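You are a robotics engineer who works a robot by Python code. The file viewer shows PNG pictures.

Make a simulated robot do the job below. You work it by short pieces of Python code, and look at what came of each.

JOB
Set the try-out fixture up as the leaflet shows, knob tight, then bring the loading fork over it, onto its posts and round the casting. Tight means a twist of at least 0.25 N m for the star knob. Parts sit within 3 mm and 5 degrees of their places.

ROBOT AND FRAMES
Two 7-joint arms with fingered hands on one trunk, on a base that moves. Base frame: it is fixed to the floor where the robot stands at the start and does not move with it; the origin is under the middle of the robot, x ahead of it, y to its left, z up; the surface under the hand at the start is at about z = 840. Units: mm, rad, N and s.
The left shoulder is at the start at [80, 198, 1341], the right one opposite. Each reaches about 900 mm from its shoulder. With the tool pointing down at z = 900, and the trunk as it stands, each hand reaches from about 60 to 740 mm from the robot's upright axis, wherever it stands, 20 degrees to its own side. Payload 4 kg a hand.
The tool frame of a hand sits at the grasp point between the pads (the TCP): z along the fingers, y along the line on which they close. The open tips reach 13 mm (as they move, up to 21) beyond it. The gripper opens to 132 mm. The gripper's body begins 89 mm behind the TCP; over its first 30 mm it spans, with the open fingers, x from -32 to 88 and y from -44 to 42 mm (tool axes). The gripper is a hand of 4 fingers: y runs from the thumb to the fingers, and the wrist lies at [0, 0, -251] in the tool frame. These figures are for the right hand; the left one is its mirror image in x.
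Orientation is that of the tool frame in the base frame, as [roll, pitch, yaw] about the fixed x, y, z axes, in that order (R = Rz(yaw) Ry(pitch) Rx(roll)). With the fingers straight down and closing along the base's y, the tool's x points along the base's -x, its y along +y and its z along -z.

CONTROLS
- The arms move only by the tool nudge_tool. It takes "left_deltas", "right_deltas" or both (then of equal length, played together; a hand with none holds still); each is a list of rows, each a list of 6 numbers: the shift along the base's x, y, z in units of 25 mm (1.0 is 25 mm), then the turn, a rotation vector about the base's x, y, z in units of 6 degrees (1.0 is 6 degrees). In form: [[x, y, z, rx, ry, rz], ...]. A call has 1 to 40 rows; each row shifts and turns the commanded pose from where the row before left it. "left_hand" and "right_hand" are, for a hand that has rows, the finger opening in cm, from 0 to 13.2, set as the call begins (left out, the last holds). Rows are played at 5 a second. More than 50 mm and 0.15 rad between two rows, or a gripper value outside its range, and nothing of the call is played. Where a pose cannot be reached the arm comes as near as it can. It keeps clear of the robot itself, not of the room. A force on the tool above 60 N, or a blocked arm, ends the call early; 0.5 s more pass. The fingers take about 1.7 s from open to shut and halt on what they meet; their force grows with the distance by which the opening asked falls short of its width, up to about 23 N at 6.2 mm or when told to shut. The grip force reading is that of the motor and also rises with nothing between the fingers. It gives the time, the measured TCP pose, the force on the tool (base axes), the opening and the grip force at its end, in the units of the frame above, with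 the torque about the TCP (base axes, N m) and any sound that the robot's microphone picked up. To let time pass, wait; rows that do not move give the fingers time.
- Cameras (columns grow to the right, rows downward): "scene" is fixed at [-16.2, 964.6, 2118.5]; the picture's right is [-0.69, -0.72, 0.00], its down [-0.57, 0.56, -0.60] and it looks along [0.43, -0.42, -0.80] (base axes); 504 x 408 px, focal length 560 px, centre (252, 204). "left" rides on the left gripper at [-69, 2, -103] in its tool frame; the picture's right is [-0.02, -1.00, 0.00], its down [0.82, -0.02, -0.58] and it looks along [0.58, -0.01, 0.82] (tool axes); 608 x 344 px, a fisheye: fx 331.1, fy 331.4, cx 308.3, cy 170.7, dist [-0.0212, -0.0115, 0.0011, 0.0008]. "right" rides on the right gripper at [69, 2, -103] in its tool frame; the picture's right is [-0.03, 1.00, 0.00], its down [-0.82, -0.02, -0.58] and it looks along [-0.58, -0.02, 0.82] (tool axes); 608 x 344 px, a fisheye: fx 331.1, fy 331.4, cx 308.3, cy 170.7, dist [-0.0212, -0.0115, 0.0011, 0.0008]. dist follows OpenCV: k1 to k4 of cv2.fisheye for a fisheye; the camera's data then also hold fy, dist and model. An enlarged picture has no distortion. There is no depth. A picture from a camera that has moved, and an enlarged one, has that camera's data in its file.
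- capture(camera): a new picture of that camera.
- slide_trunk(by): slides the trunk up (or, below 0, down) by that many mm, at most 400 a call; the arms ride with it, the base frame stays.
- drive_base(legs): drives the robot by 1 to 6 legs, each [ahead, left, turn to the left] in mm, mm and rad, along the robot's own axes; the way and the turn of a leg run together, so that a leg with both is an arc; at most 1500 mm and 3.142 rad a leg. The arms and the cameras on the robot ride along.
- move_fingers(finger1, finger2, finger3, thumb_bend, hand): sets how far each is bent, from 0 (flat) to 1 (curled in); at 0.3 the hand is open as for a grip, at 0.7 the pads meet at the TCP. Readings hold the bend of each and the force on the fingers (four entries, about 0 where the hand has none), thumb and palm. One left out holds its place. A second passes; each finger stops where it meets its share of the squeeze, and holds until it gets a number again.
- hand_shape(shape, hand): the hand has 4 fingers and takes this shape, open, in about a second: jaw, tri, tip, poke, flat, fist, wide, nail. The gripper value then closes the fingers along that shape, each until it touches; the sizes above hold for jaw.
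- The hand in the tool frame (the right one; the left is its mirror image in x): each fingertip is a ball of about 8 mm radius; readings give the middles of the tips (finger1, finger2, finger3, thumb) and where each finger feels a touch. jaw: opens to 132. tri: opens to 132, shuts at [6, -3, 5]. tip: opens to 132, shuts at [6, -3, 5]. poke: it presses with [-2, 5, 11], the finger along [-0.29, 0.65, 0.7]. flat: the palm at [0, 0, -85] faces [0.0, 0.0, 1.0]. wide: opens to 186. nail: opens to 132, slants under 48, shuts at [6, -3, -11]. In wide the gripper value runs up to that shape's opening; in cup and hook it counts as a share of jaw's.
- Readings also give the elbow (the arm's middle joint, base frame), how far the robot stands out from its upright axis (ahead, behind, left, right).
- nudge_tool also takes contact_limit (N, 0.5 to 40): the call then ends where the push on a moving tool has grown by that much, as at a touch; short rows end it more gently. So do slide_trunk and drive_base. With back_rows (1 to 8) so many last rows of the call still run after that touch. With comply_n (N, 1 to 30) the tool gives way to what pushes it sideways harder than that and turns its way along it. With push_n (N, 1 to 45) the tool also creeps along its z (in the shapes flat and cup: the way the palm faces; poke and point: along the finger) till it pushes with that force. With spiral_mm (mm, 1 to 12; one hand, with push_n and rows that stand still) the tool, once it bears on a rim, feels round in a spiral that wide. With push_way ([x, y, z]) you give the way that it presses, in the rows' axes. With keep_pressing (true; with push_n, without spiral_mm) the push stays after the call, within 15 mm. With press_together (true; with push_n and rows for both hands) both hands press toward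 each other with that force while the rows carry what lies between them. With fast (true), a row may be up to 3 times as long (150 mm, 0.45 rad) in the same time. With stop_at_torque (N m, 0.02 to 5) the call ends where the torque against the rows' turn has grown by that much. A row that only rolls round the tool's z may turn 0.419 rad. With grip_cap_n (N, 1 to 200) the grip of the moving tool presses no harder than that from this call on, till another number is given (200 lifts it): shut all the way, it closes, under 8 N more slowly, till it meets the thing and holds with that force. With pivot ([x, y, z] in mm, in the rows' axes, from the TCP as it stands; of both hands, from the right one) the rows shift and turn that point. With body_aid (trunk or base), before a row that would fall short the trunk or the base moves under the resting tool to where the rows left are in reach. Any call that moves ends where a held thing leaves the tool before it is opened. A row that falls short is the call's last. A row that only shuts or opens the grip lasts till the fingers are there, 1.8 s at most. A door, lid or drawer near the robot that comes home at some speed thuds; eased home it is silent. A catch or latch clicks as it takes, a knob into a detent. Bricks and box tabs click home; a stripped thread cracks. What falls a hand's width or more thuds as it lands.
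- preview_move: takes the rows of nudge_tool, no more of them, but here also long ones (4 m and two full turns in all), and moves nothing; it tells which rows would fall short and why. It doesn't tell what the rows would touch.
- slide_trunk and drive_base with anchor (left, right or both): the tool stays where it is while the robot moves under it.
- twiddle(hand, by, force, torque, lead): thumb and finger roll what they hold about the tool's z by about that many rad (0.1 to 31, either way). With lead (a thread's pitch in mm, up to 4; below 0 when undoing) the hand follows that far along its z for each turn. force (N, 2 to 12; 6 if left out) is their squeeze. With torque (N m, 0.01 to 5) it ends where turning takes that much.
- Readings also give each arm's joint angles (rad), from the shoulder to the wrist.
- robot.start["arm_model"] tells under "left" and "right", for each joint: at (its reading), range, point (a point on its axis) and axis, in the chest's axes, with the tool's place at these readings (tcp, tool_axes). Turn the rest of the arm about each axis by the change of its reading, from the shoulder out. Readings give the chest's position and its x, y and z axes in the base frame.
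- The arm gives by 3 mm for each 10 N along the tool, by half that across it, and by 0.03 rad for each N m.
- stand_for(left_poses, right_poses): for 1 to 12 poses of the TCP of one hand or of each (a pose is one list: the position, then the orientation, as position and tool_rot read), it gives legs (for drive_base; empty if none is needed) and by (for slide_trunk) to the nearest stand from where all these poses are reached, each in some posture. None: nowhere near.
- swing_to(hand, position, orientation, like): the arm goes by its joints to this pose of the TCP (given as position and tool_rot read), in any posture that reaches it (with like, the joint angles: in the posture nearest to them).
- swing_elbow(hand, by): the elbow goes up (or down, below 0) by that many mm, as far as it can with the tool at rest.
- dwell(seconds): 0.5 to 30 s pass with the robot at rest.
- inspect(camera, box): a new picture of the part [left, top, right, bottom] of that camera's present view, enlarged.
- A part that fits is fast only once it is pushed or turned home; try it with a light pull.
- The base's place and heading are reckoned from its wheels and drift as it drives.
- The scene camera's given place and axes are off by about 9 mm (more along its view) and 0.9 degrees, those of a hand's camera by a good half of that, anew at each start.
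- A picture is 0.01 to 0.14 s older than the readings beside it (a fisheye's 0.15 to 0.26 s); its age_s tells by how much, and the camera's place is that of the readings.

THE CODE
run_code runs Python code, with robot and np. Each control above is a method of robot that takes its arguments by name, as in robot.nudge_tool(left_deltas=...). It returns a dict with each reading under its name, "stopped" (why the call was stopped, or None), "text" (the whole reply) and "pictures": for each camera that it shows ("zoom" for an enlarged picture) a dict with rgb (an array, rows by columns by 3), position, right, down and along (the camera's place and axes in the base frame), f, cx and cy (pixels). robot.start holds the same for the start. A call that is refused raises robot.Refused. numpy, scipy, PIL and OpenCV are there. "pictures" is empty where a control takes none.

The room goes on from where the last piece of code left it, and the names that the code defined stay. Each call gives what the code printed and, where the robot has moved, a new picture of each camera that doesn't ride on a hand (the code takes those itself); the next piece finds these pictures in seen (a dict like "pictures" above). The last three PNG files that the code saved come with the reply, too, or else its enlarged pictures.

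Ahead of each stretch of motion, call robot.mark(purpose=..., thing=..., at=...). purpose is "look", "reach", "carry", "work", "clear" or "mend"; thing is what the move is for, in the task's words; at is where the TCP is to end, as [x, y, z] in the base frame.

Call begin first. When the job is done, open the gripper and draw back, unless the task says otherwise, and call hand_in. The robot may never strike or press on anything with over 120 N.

Request:
begin()

```text
The code runs in /workdir/runs/start0.
clock: 0.0
left_position: [470.0, 429.3, 986.4]
left_tool_rot: [-3.141, 0.001, 3.141]
left_contact_force: [-0.2, 0.1, 0.2]
left_ft_torque: [0.0, -0.02, 0.01]
left_grip_width: 132.2
left_grasp_force: 0.1
left_shape: jaw
left_bend: [0.3, 0.3, 0.3, 0.3]
left_finger forces: [0.0, 0.1, 0.0, 0.0, 0.1, 0.1]
left_fingertips: [[-18.5, 73.6, 5.1], [18.1, 74.2, 5.0], [18.1, -73.5, 4.7], [-17.9, -74.2, 5.3]]
left_joint angles: [0.538, -0.12, 1.422, 0.634, 0.991, -2.51, 2.025]
left_elbow: [209.9, 275.3, 1164.2]
right_position: [633.4, 64.4, 1066.5]
right_tool_rot: [-3.141, -0.002, -3.141]
right_contact_force: [0.5, 0.4, 0.0]
right_ft_torque: [0.02, -0.01, -0.01]
right_grip_width: 132.1
right_grasp_force: 0.1
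right_shape: jaw
right_bend: [0.3, 0.3, 0.3, 0.3]
right_finger forces: [0.0, 0.0, 0.0, 0.0, 0.1, 0.0]
right_fingertips: [[17.8, 75.0, 4.9], [-18.2, 74.6, 5.5], [-18.1, -74.0, 4.3], [18.2, -73.8, 4.7]]
right_joint angles: [-0.443, 1.145, -0.077, 0.949, 1.99, 2.704, 0.862]
right_elbow: [366.6, -64.1, 1224.0]
trunk travel left (down, up): [-750.0, 90.0]
robot x, y, heading: [-2.1, 1.6, 0.0]
stands out: [694.0, 275.0, 512.0, 286.0]
chest position: [3.6, 2.6, 1341.2]
chest axes: [[1.0, 0.0, -0.003], [0.0, 1.0, -0.0015], [0.003, 0.0015, 1.0]]
at 0 s; pictures: scene
```

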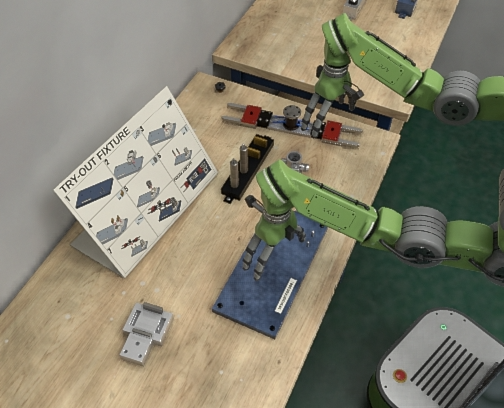

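```python
from PIL import Image
import cv2, json
def save(p,name,scale=1):
    im=Image.fromarray(np.asarray(p['rgb']).astype(np.uint8))
    if scale!=1: im=im.resize((int(im.width*scale),int(im.height*scale)),Image.LANCZOS)
    im.save(name); return name
r=robot.inspect(camera='scene',box=[45,80,225,285])
print(r['text']); 
z=r['pictures']['zoom']; print({k:(v if k!='rgb' else v.shape) for k,v in z.items()})
save(z,'leaf.png')
for c in ['left','right']:
    r=robot.capture(camera=c); p=r['pictures'][c]; print({k:(v if k!='rgb' else v.shape) for k,v in p.items()}); save(p,c+'.png',2)
print(robot.start.keys())
```

```text
1.99 times; it has an f, cx and cy of its own
{'position': array([ -16.2,  964.6, 2118.5]), 'right': array([-0.695, -0.719,  0.   ]), 'down': array([-0.5745,  0.5554, -0.6012]), 'along': array([ 0.4323, -0.4179, -0.7991]), 'f': 1115.5, 'cx': 484.9, 'cy': 246.8, 'age_s': 0.103, 'rgb': (408, 504, 3)}
{'position': array([ 539.4,  432.3, 1088.9]), 'right': array([ 0.0247, -0.9997, -0.0023]), 'down': array([-0.8171, -0.0215,  0.5761]), 'along': array([-0.576 , -0.0124, -0.8173]), 'f': 331.1, 'cx': 308.3, 'cy': 170.7, 'fy': 331.4, 'dist': array([-0.0212, -0.0115,  0.0011,  0.0008]), 'model': 'fisheye', 'age_s': 0.166, 'rgb': (344, 608, 3)}
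{'position': array([ 562.6,   66.2, 1170.6]), 'right': array([2.480e-02, 9.997e-01, 1.000e-04]), 'down': array([ 0.8167, -0.0203,  0.5766]), 'along': array([ 0.5765, -0.0141, -0.817 ]), 'f': 331.1, 'cx': 308.3, 'cy': 170.7, 'fy': 331.4, 'dist': array([-0.0212, -0.0115,  0.0011,  0.0008]), 'model': 'fisheye', 'age_s': 0.189, 'rgb': (344, 608, 3)}
dict_keys(['stopped', 'text', 'clock', 'left_position', 'left_tool_rot', 'left_contact_force', 'left_ft_torque', 'left_grip_width', 'left_grasp_force', 'left_shape', 'left_bend', 'left_finger forces', 'left_fingertips', 'left_joint angles', 'left_elbow', 'right_position', 'right_tool_rot', 'right_contact_force', 'right_ft_torque', 'right_grip_width', 'right_grasp_force', 'right_shape', 'right_bend', 'right_finger forces', 'right_fingertips', 'right_joint angles', 'right_elbow', 'trunk travel left (down, up)', 'robot x, y, heading', 'stands out', 'chest position', 'chest axes', 'pictures', 'arm_model'])
at 0 s; pictures: leaf.png, left.png, right.png
```

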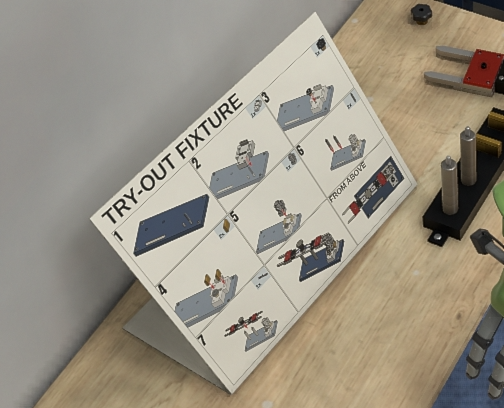

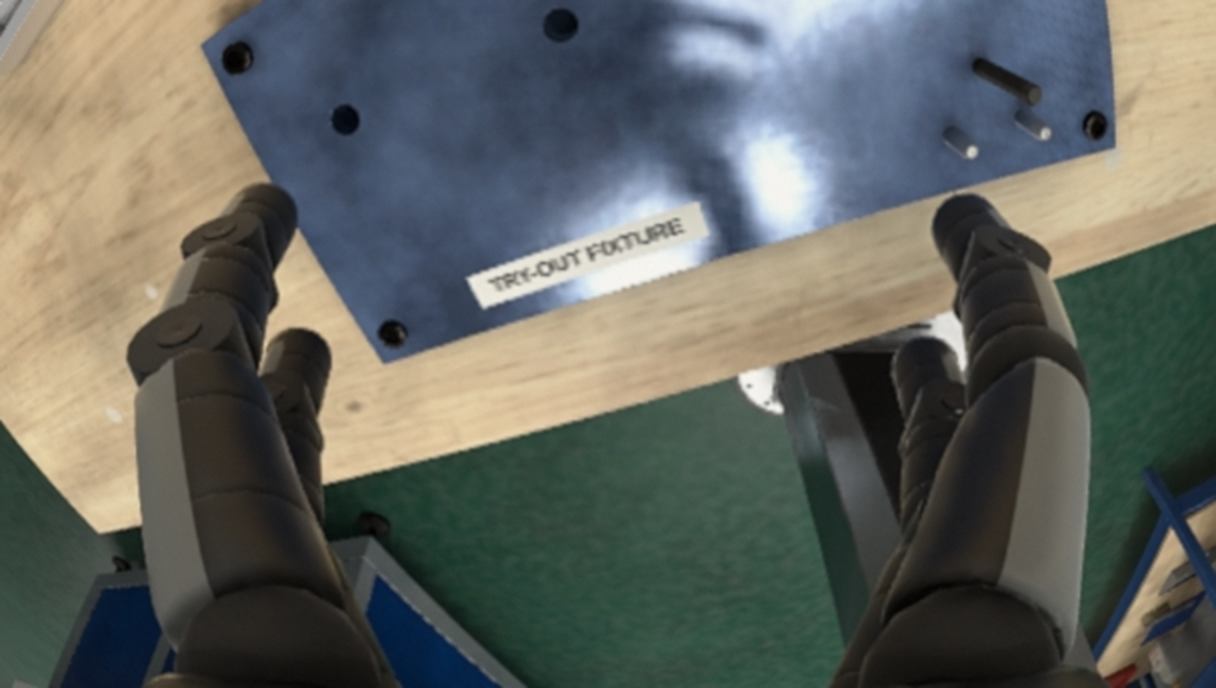

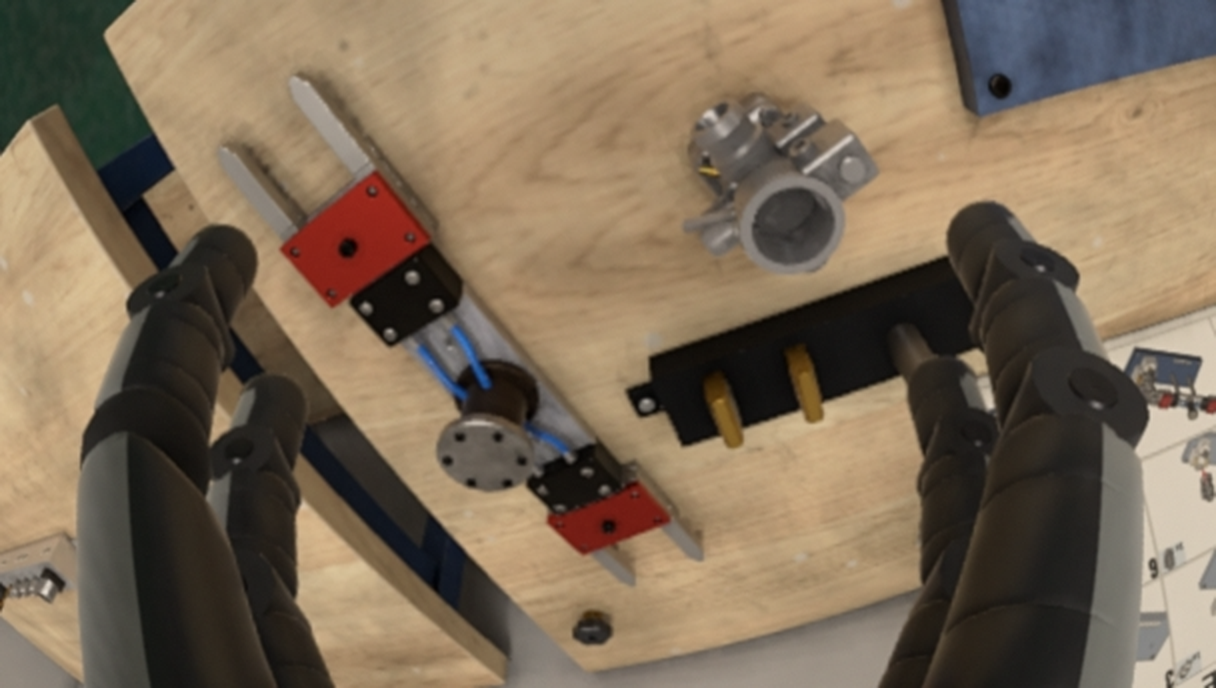

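```python
def zoom(cam,box,name=None,scale=2):
    r=robot.inspect(camera=cam,box=[float(b) for b in box]); z=r['pictures']['zoom']
    if name: save(z,name,scale)
    return z
def zc(cam,cx,cy,w,name=None,scale=2):
    W,H=(504,408) if cam=='scene' else (608,344)
    h=w*H/W
    return zoom(cam,[cx-w/2,cy-h/2,cx+w/2,cy+h/2],name,scale)
z1=zc('scene',100,190,84,'a.png',2.5)
z2=zc('scene',135,160,84,'b.png',2.5)
z3=zc('scene',165,125,84,'c.png',2.5)
```

```text
at 0 s; pictures: a.png, b.png, c.png
```

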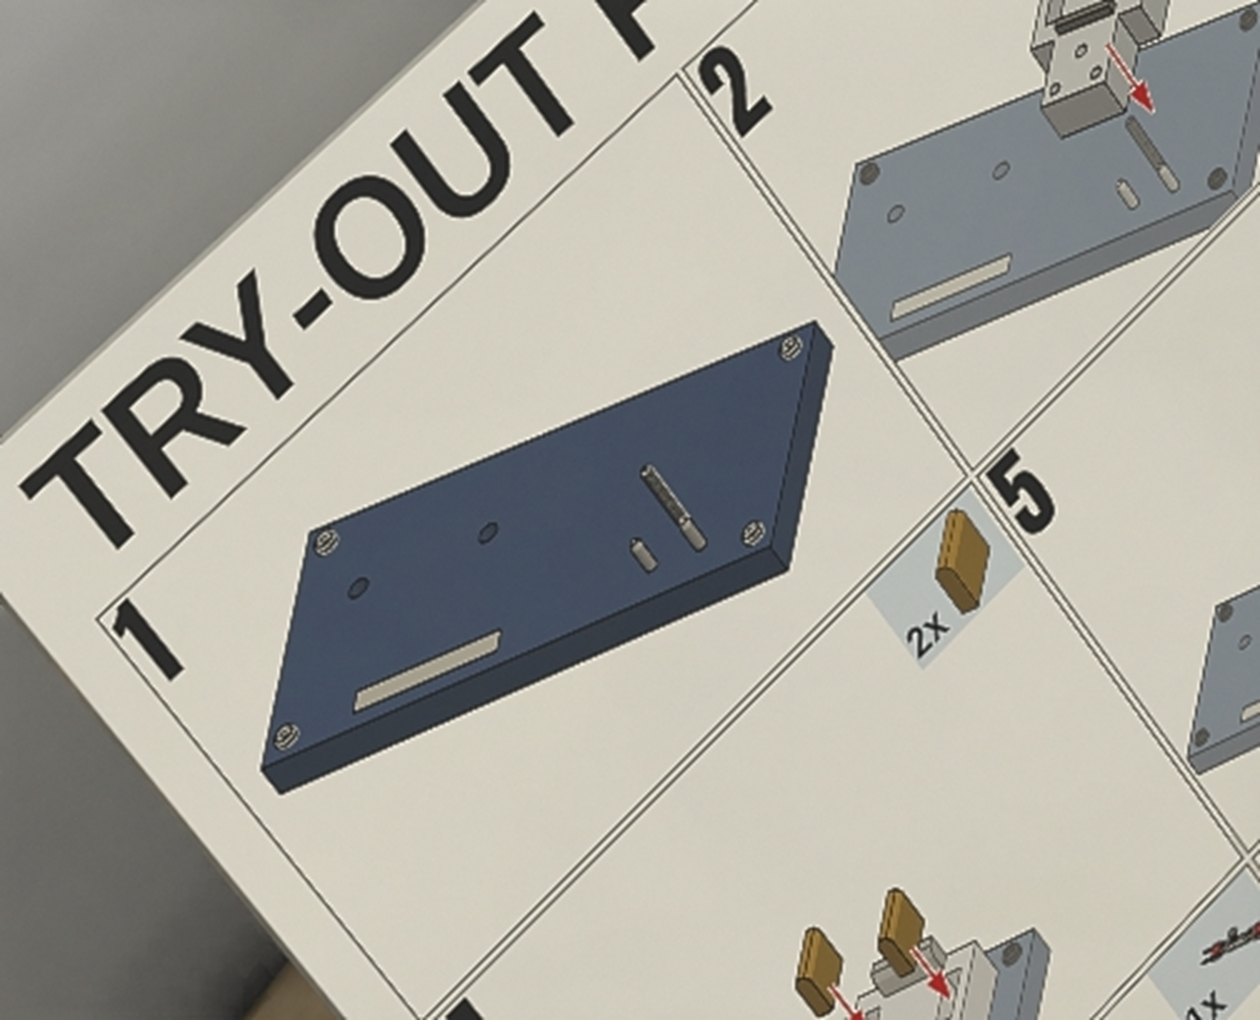

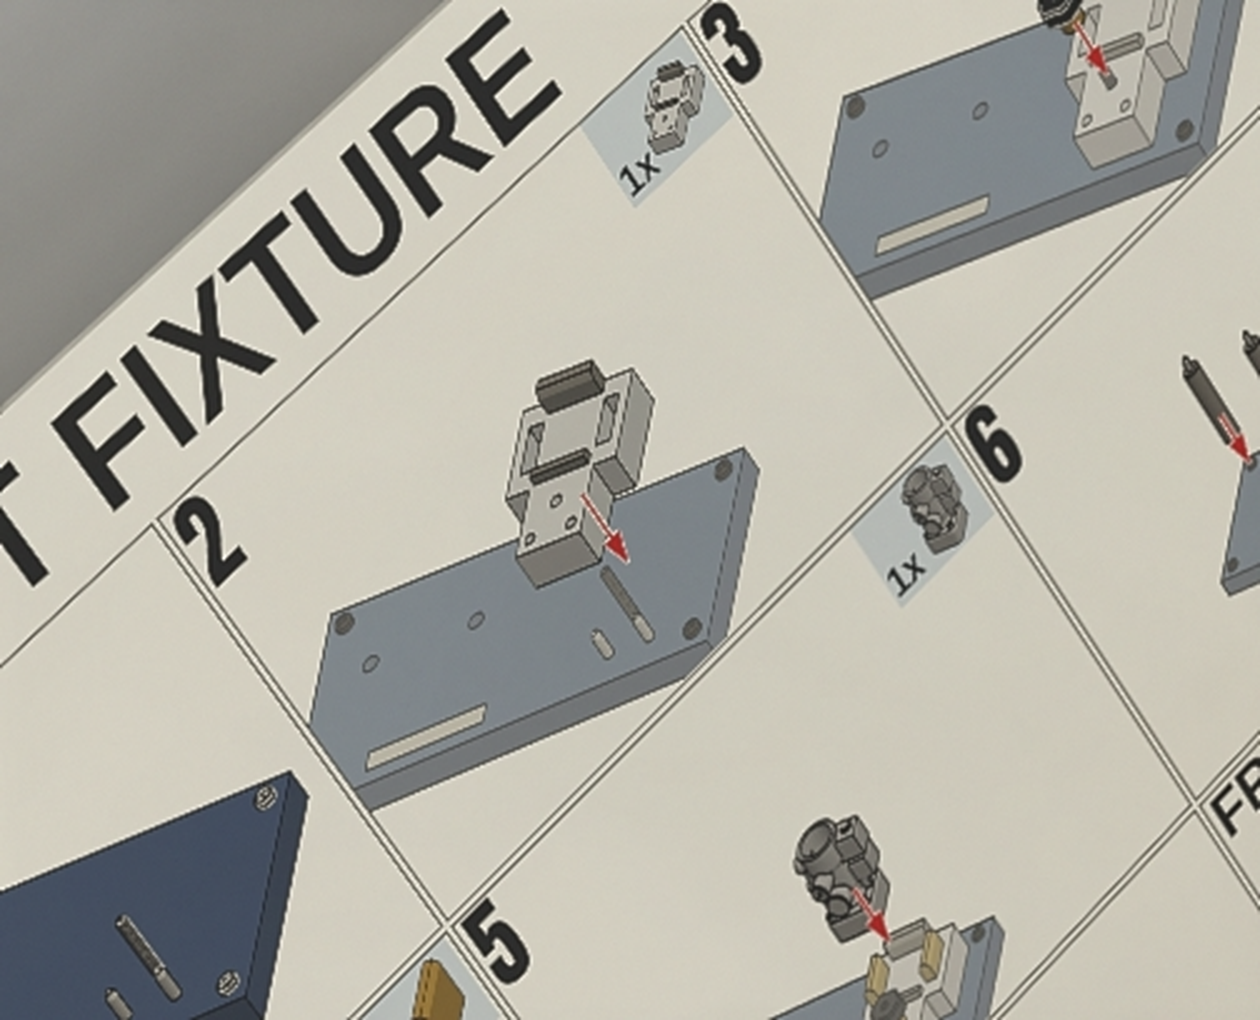

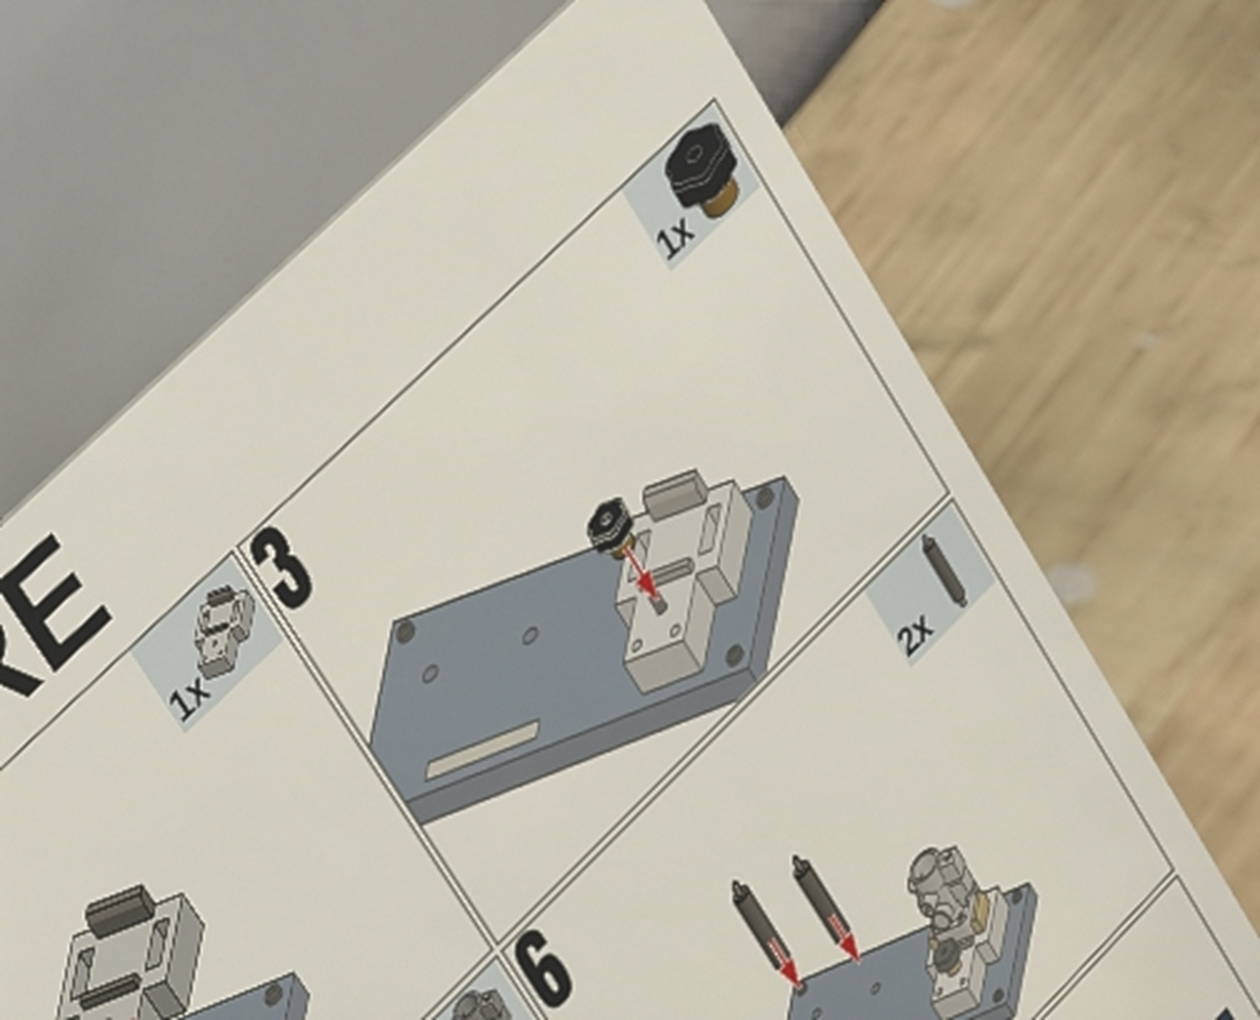

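```python
def ray(p,u,v):
    x=(u-p['cx'])/p['f']; y=(v-p['cy'])/p.get('fy',p['f'])
    if p.get('model')=='fisheye':
        rd=np.hypot(x,y); th=rd; k=p['dist']
        for _ in range(20):
            f=th*(1+k[0]*th**2+k[1]*th**4+k[2]*th**6+k[3]*th**8)-rd
            df=1+3*k[0]*th**2+5*k[1]*th**4+7*k[2]*th**6+9*k[3]*th**8
            th-=f/df
        s=np.sin(th)/max(rd,1e-9); d=np.array([x*s,y*s,np.cos(th)])
    else: d=np.array([x,y,1.0])
    w=d[0]*np.array(p['right'])+d[1]*np.array(p['down'])+d[2]*np.array(p['along'])
    return w/np.linalg.norm(w)
def hit(p,u,v,z):
    d=ray(p,u,v); o=np.array(p['position']); return o+d*(z-o[2])/d[2]
def proj(p,P):
    P=np.asarray(P,float); q=P-np.array(p['position'])
    x=q@np.array(p['right']); y=q@np.array(p['down']); z=q@np.array(p['along'])
    if p.get('model')=='fisheye':
        r=np.hypot(x,y); th=np.arctan2(r,z); k=p['dist']
        rd=th*(1+k[0]*th**2+k[1]*th**4+k[2]*th**6+k[3]*th**8); s=rd/np.maximum(r,1e-9)
        return np.stack([p['cx']+p['f']*x*s,p['cy']+p['fy']*y*s],-1)
    return np.stack([p['cx']+p['f']*x/z,p['cy']+p['f']*y/z],-1)
S0=robot.start['pictures']['scene']
def mosaic(box,k=6):
    x0,y0,x1,y1=box
    W=int((x1-x0)*k);H=int((y1-y0)*k)
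    out=np.zeros((H,W,3),np.uint8)
    for yy in np.arange(y0,y1,64):
        for xx in np.arange(x0,x1,80):
            bx=min(xx,504-84); by=min(yy,408-68)
            z=zoom('scene',[bx,by,bx+84,by+68])
            s=z['f']/S0['f']
            # map out px -> zoom px
            U,V=np.meshgrid(np.arange(W),np.arange(H))
            u=(U+0.5)/k+x0; v=(V+0.5)/k+y0
            mu=((u-S0['cx'])*s+z['cx']-0.5).astype(np.float32); mv=((v-S0['cy'])*s+z['cy']-0.5).astype(np.float32)
            m=(mu>=0)&(mu<=503)&(mv>=0)&(mv<=407)
            im=cv2.remap(np.asarray(z['rgb']).astype(np.uint8),mu,mv,cv2.INTER_CUBIC)
            out[m]=im[m]
    return out
M=mosaic([45,80,225,285])
src=np.float32([[53.5,188.5],[167.5,85.5],[217.5,173],[124,277]])
src=(src-np.float32([45,80]))*6
dst=np.float32([[0,0],[2100,0],[2100,1500],[0,1500]])
Hm=cv2.getPerspectiveTransform(src,dst)
L=cv2.warpPerspective(M,Hm,(2100,1500),flags=cv2.INTER_CUBIC)
Image.fromarray(L).save('a.png')
Image.fromarray(L[600:1500,0:1100]).resize((1430,1170),Image.LANCZOS).save('b.png')
Image.fromarray(L[600:1500,1000:2100]).resize((1430,1170),Image.LANCZOS).save('c.png')
```

```text
at 0 s; pictures: b.png, c.png
```

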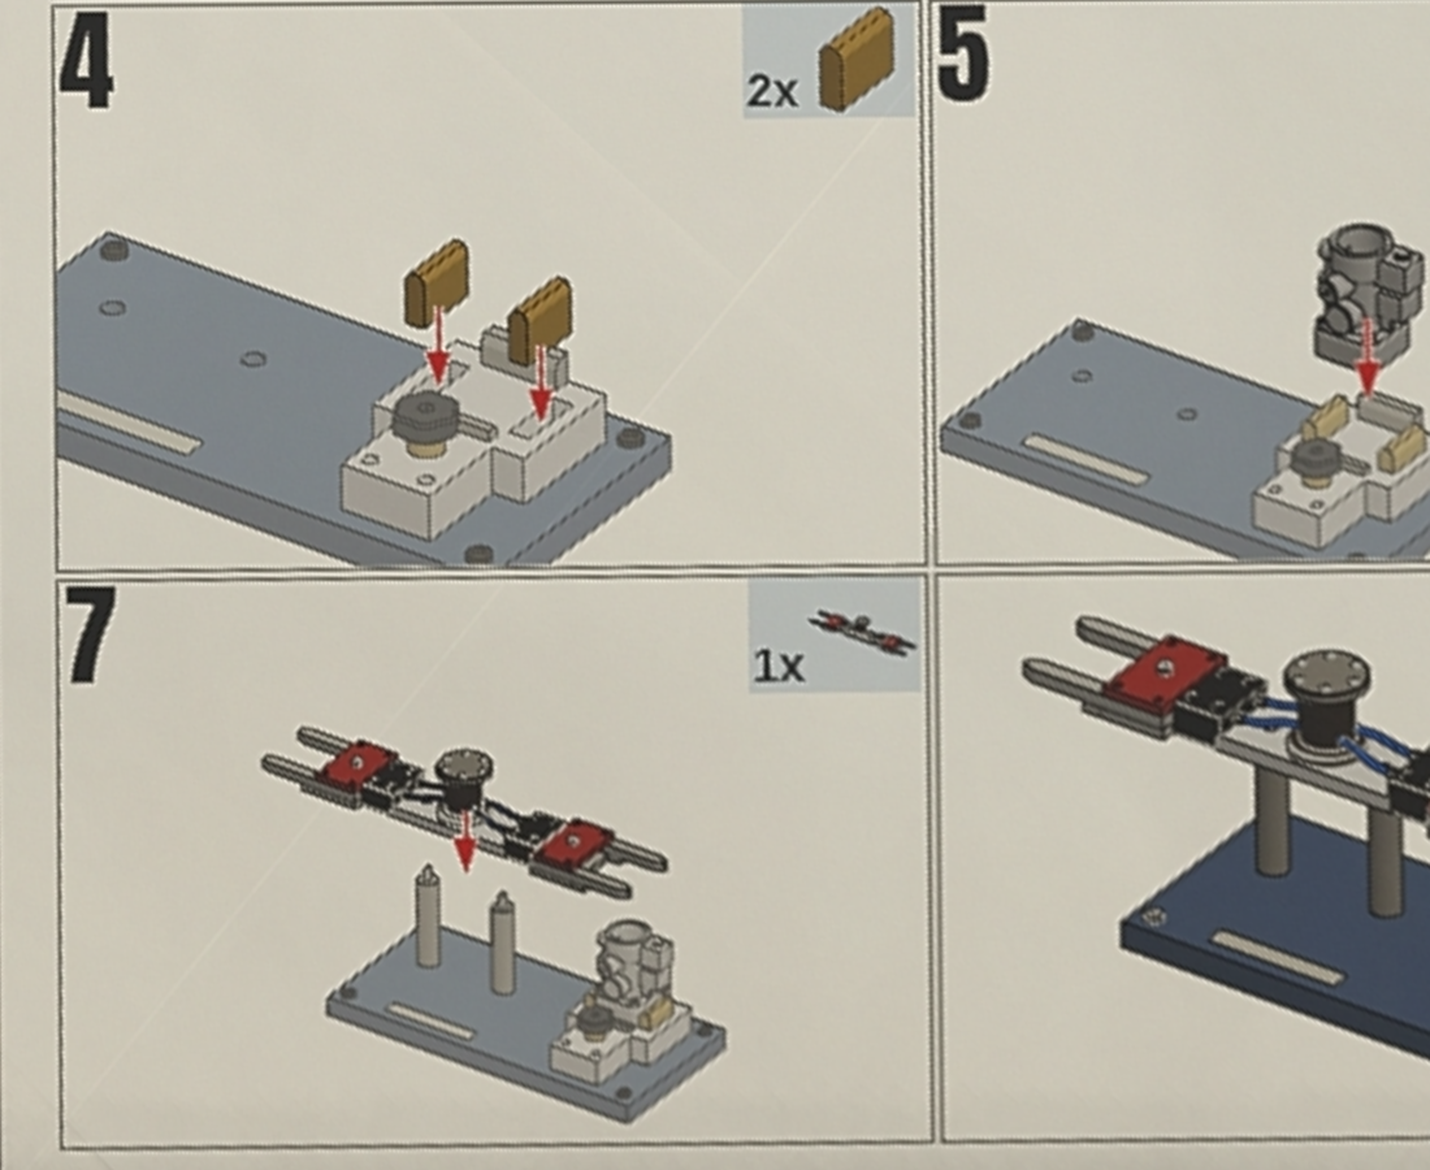

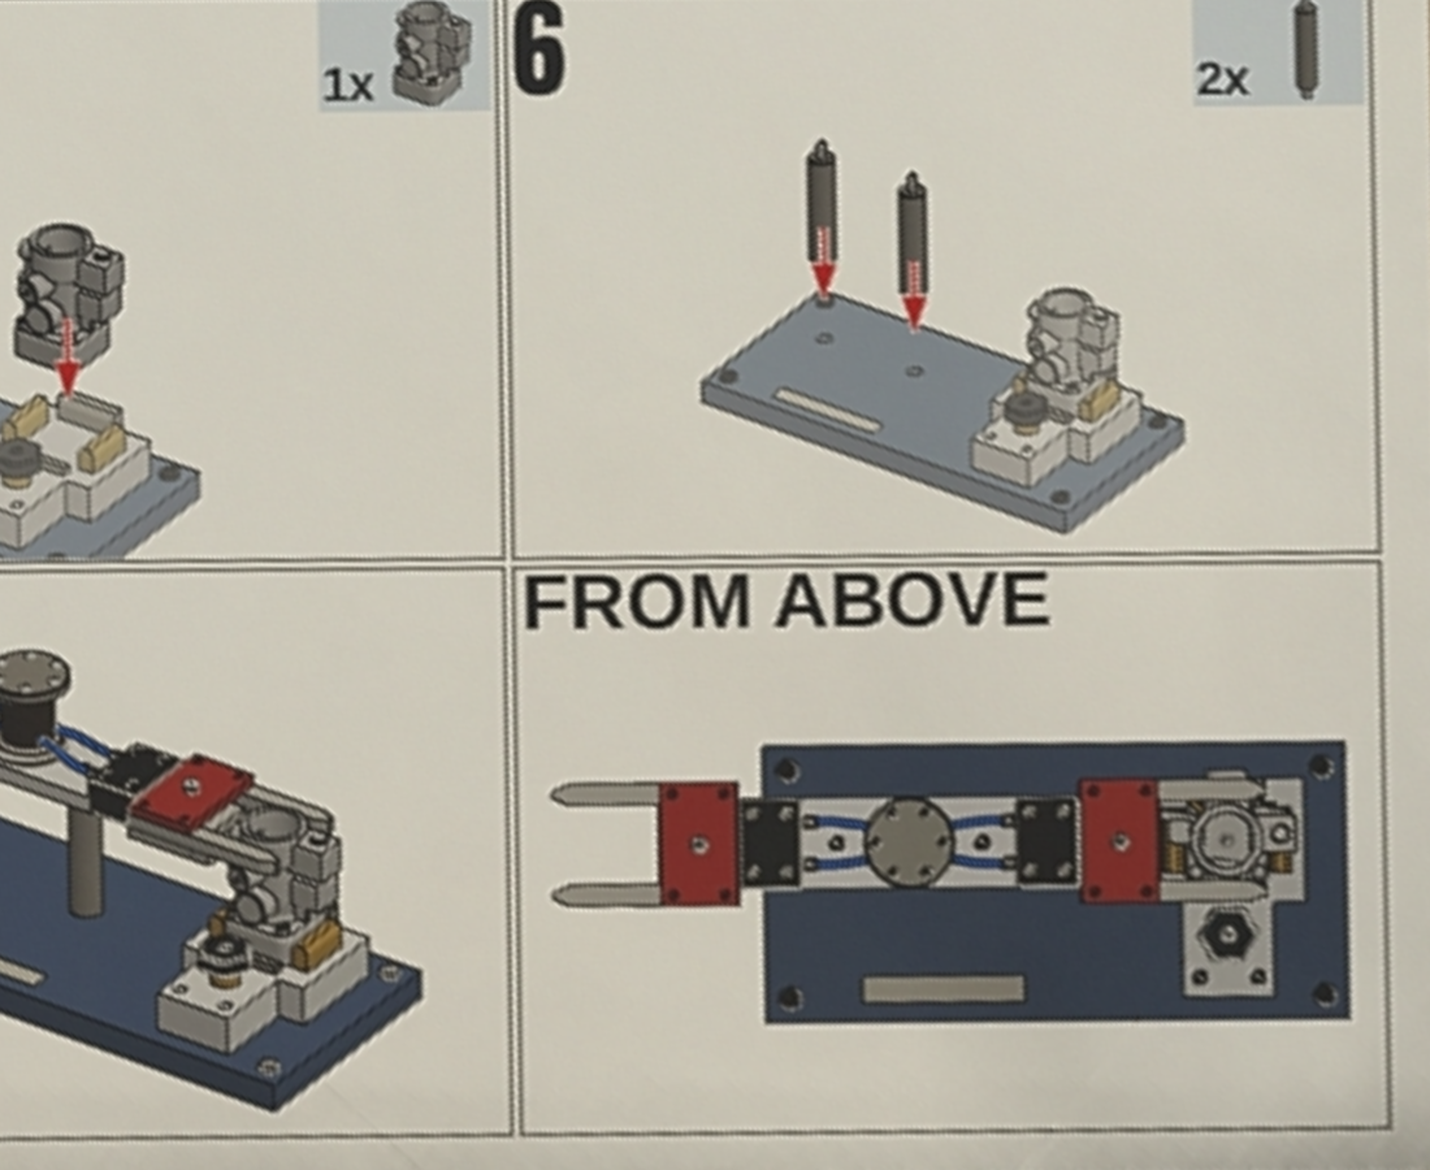

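View /workdir/runs/start0/a.png

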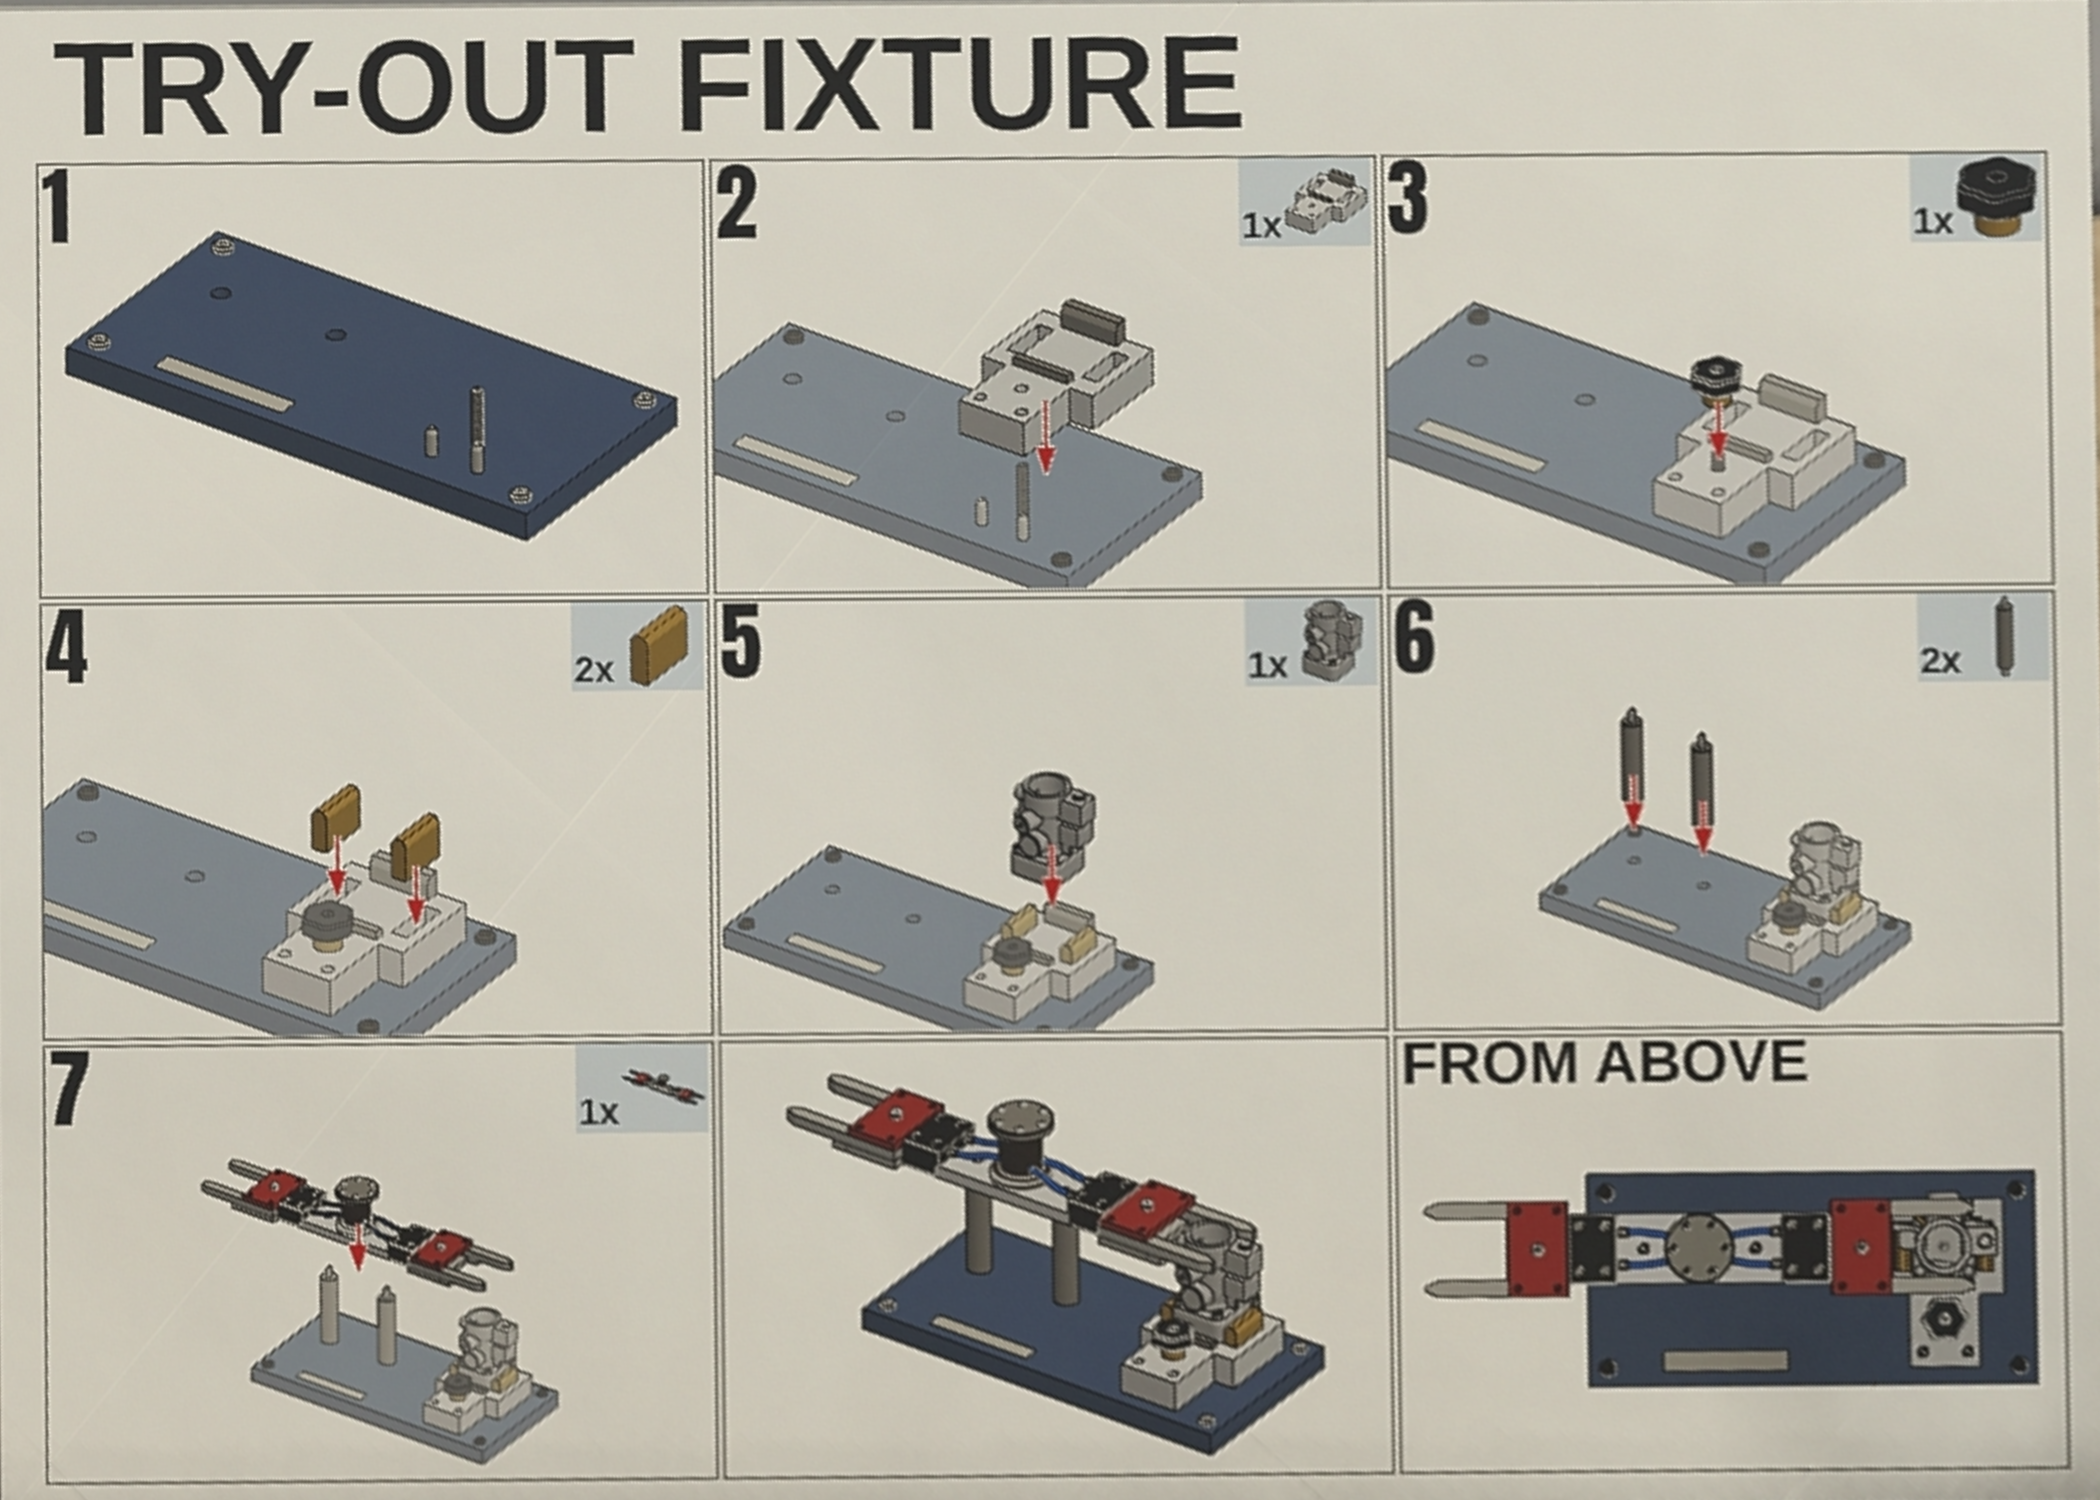

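```python
zN=zc('scene',148,333,84,'a1.png',2.5)
zR=zc('scene',250,168,84,'b1.png',2.5)
zC=zc('scene',295,150,84,'c1.png',2.5)
```

```text
at 0 s; pictures: a1.png, b1.png, c1.png
```

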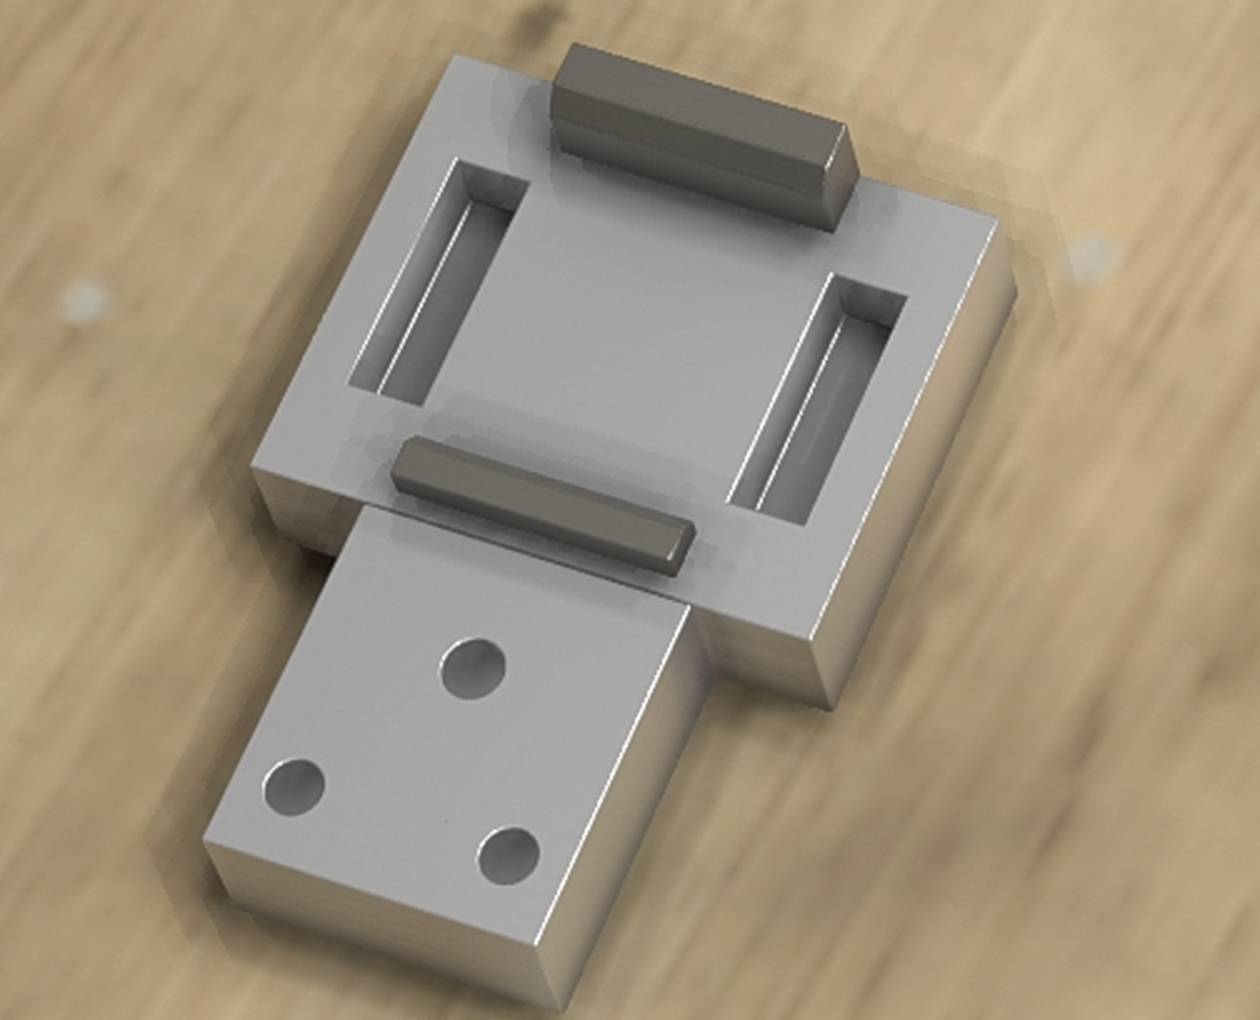

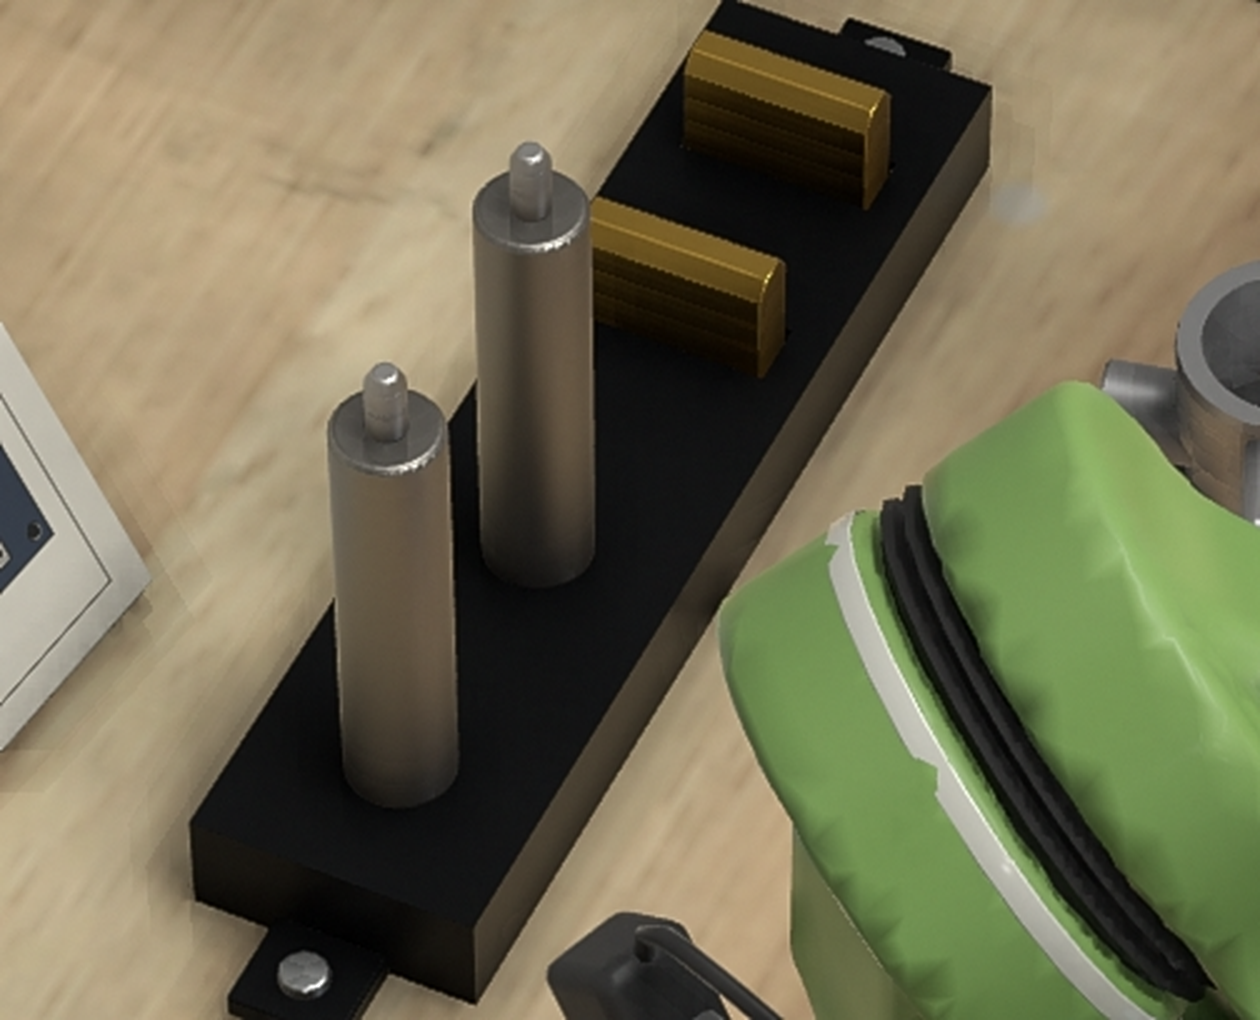

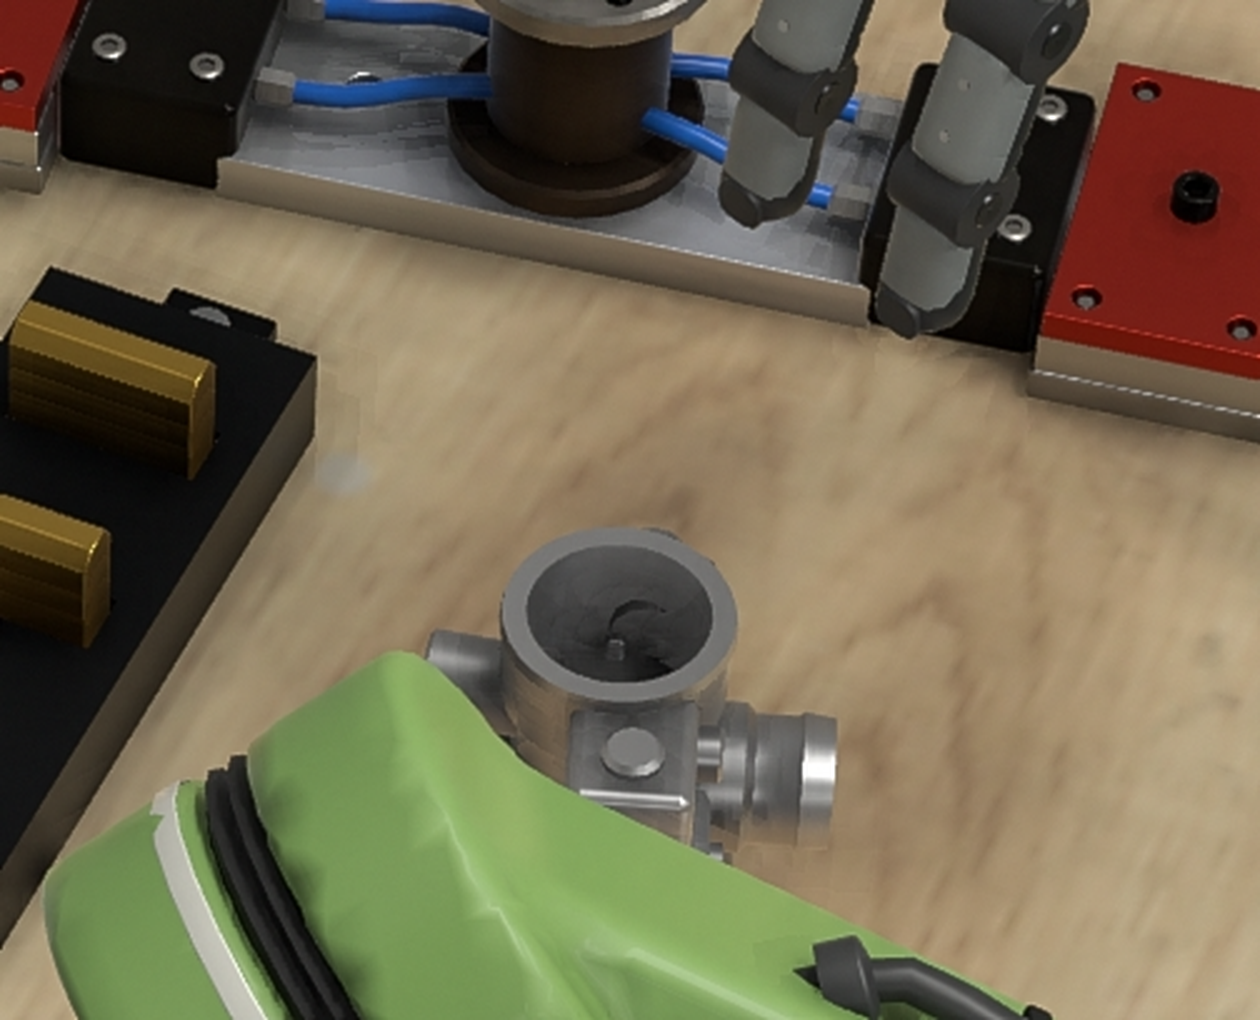

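```python
zP=zc('scene',262,290,130,'a1.png',2.5)
zK=zc('scene',235,100,84,'b1.png',2.5)
zF=zc('scene',292,122,160,'c1.png',2.5)
```

```text
at 0 s; pictures: a1.png, b1.png, c1.png
```

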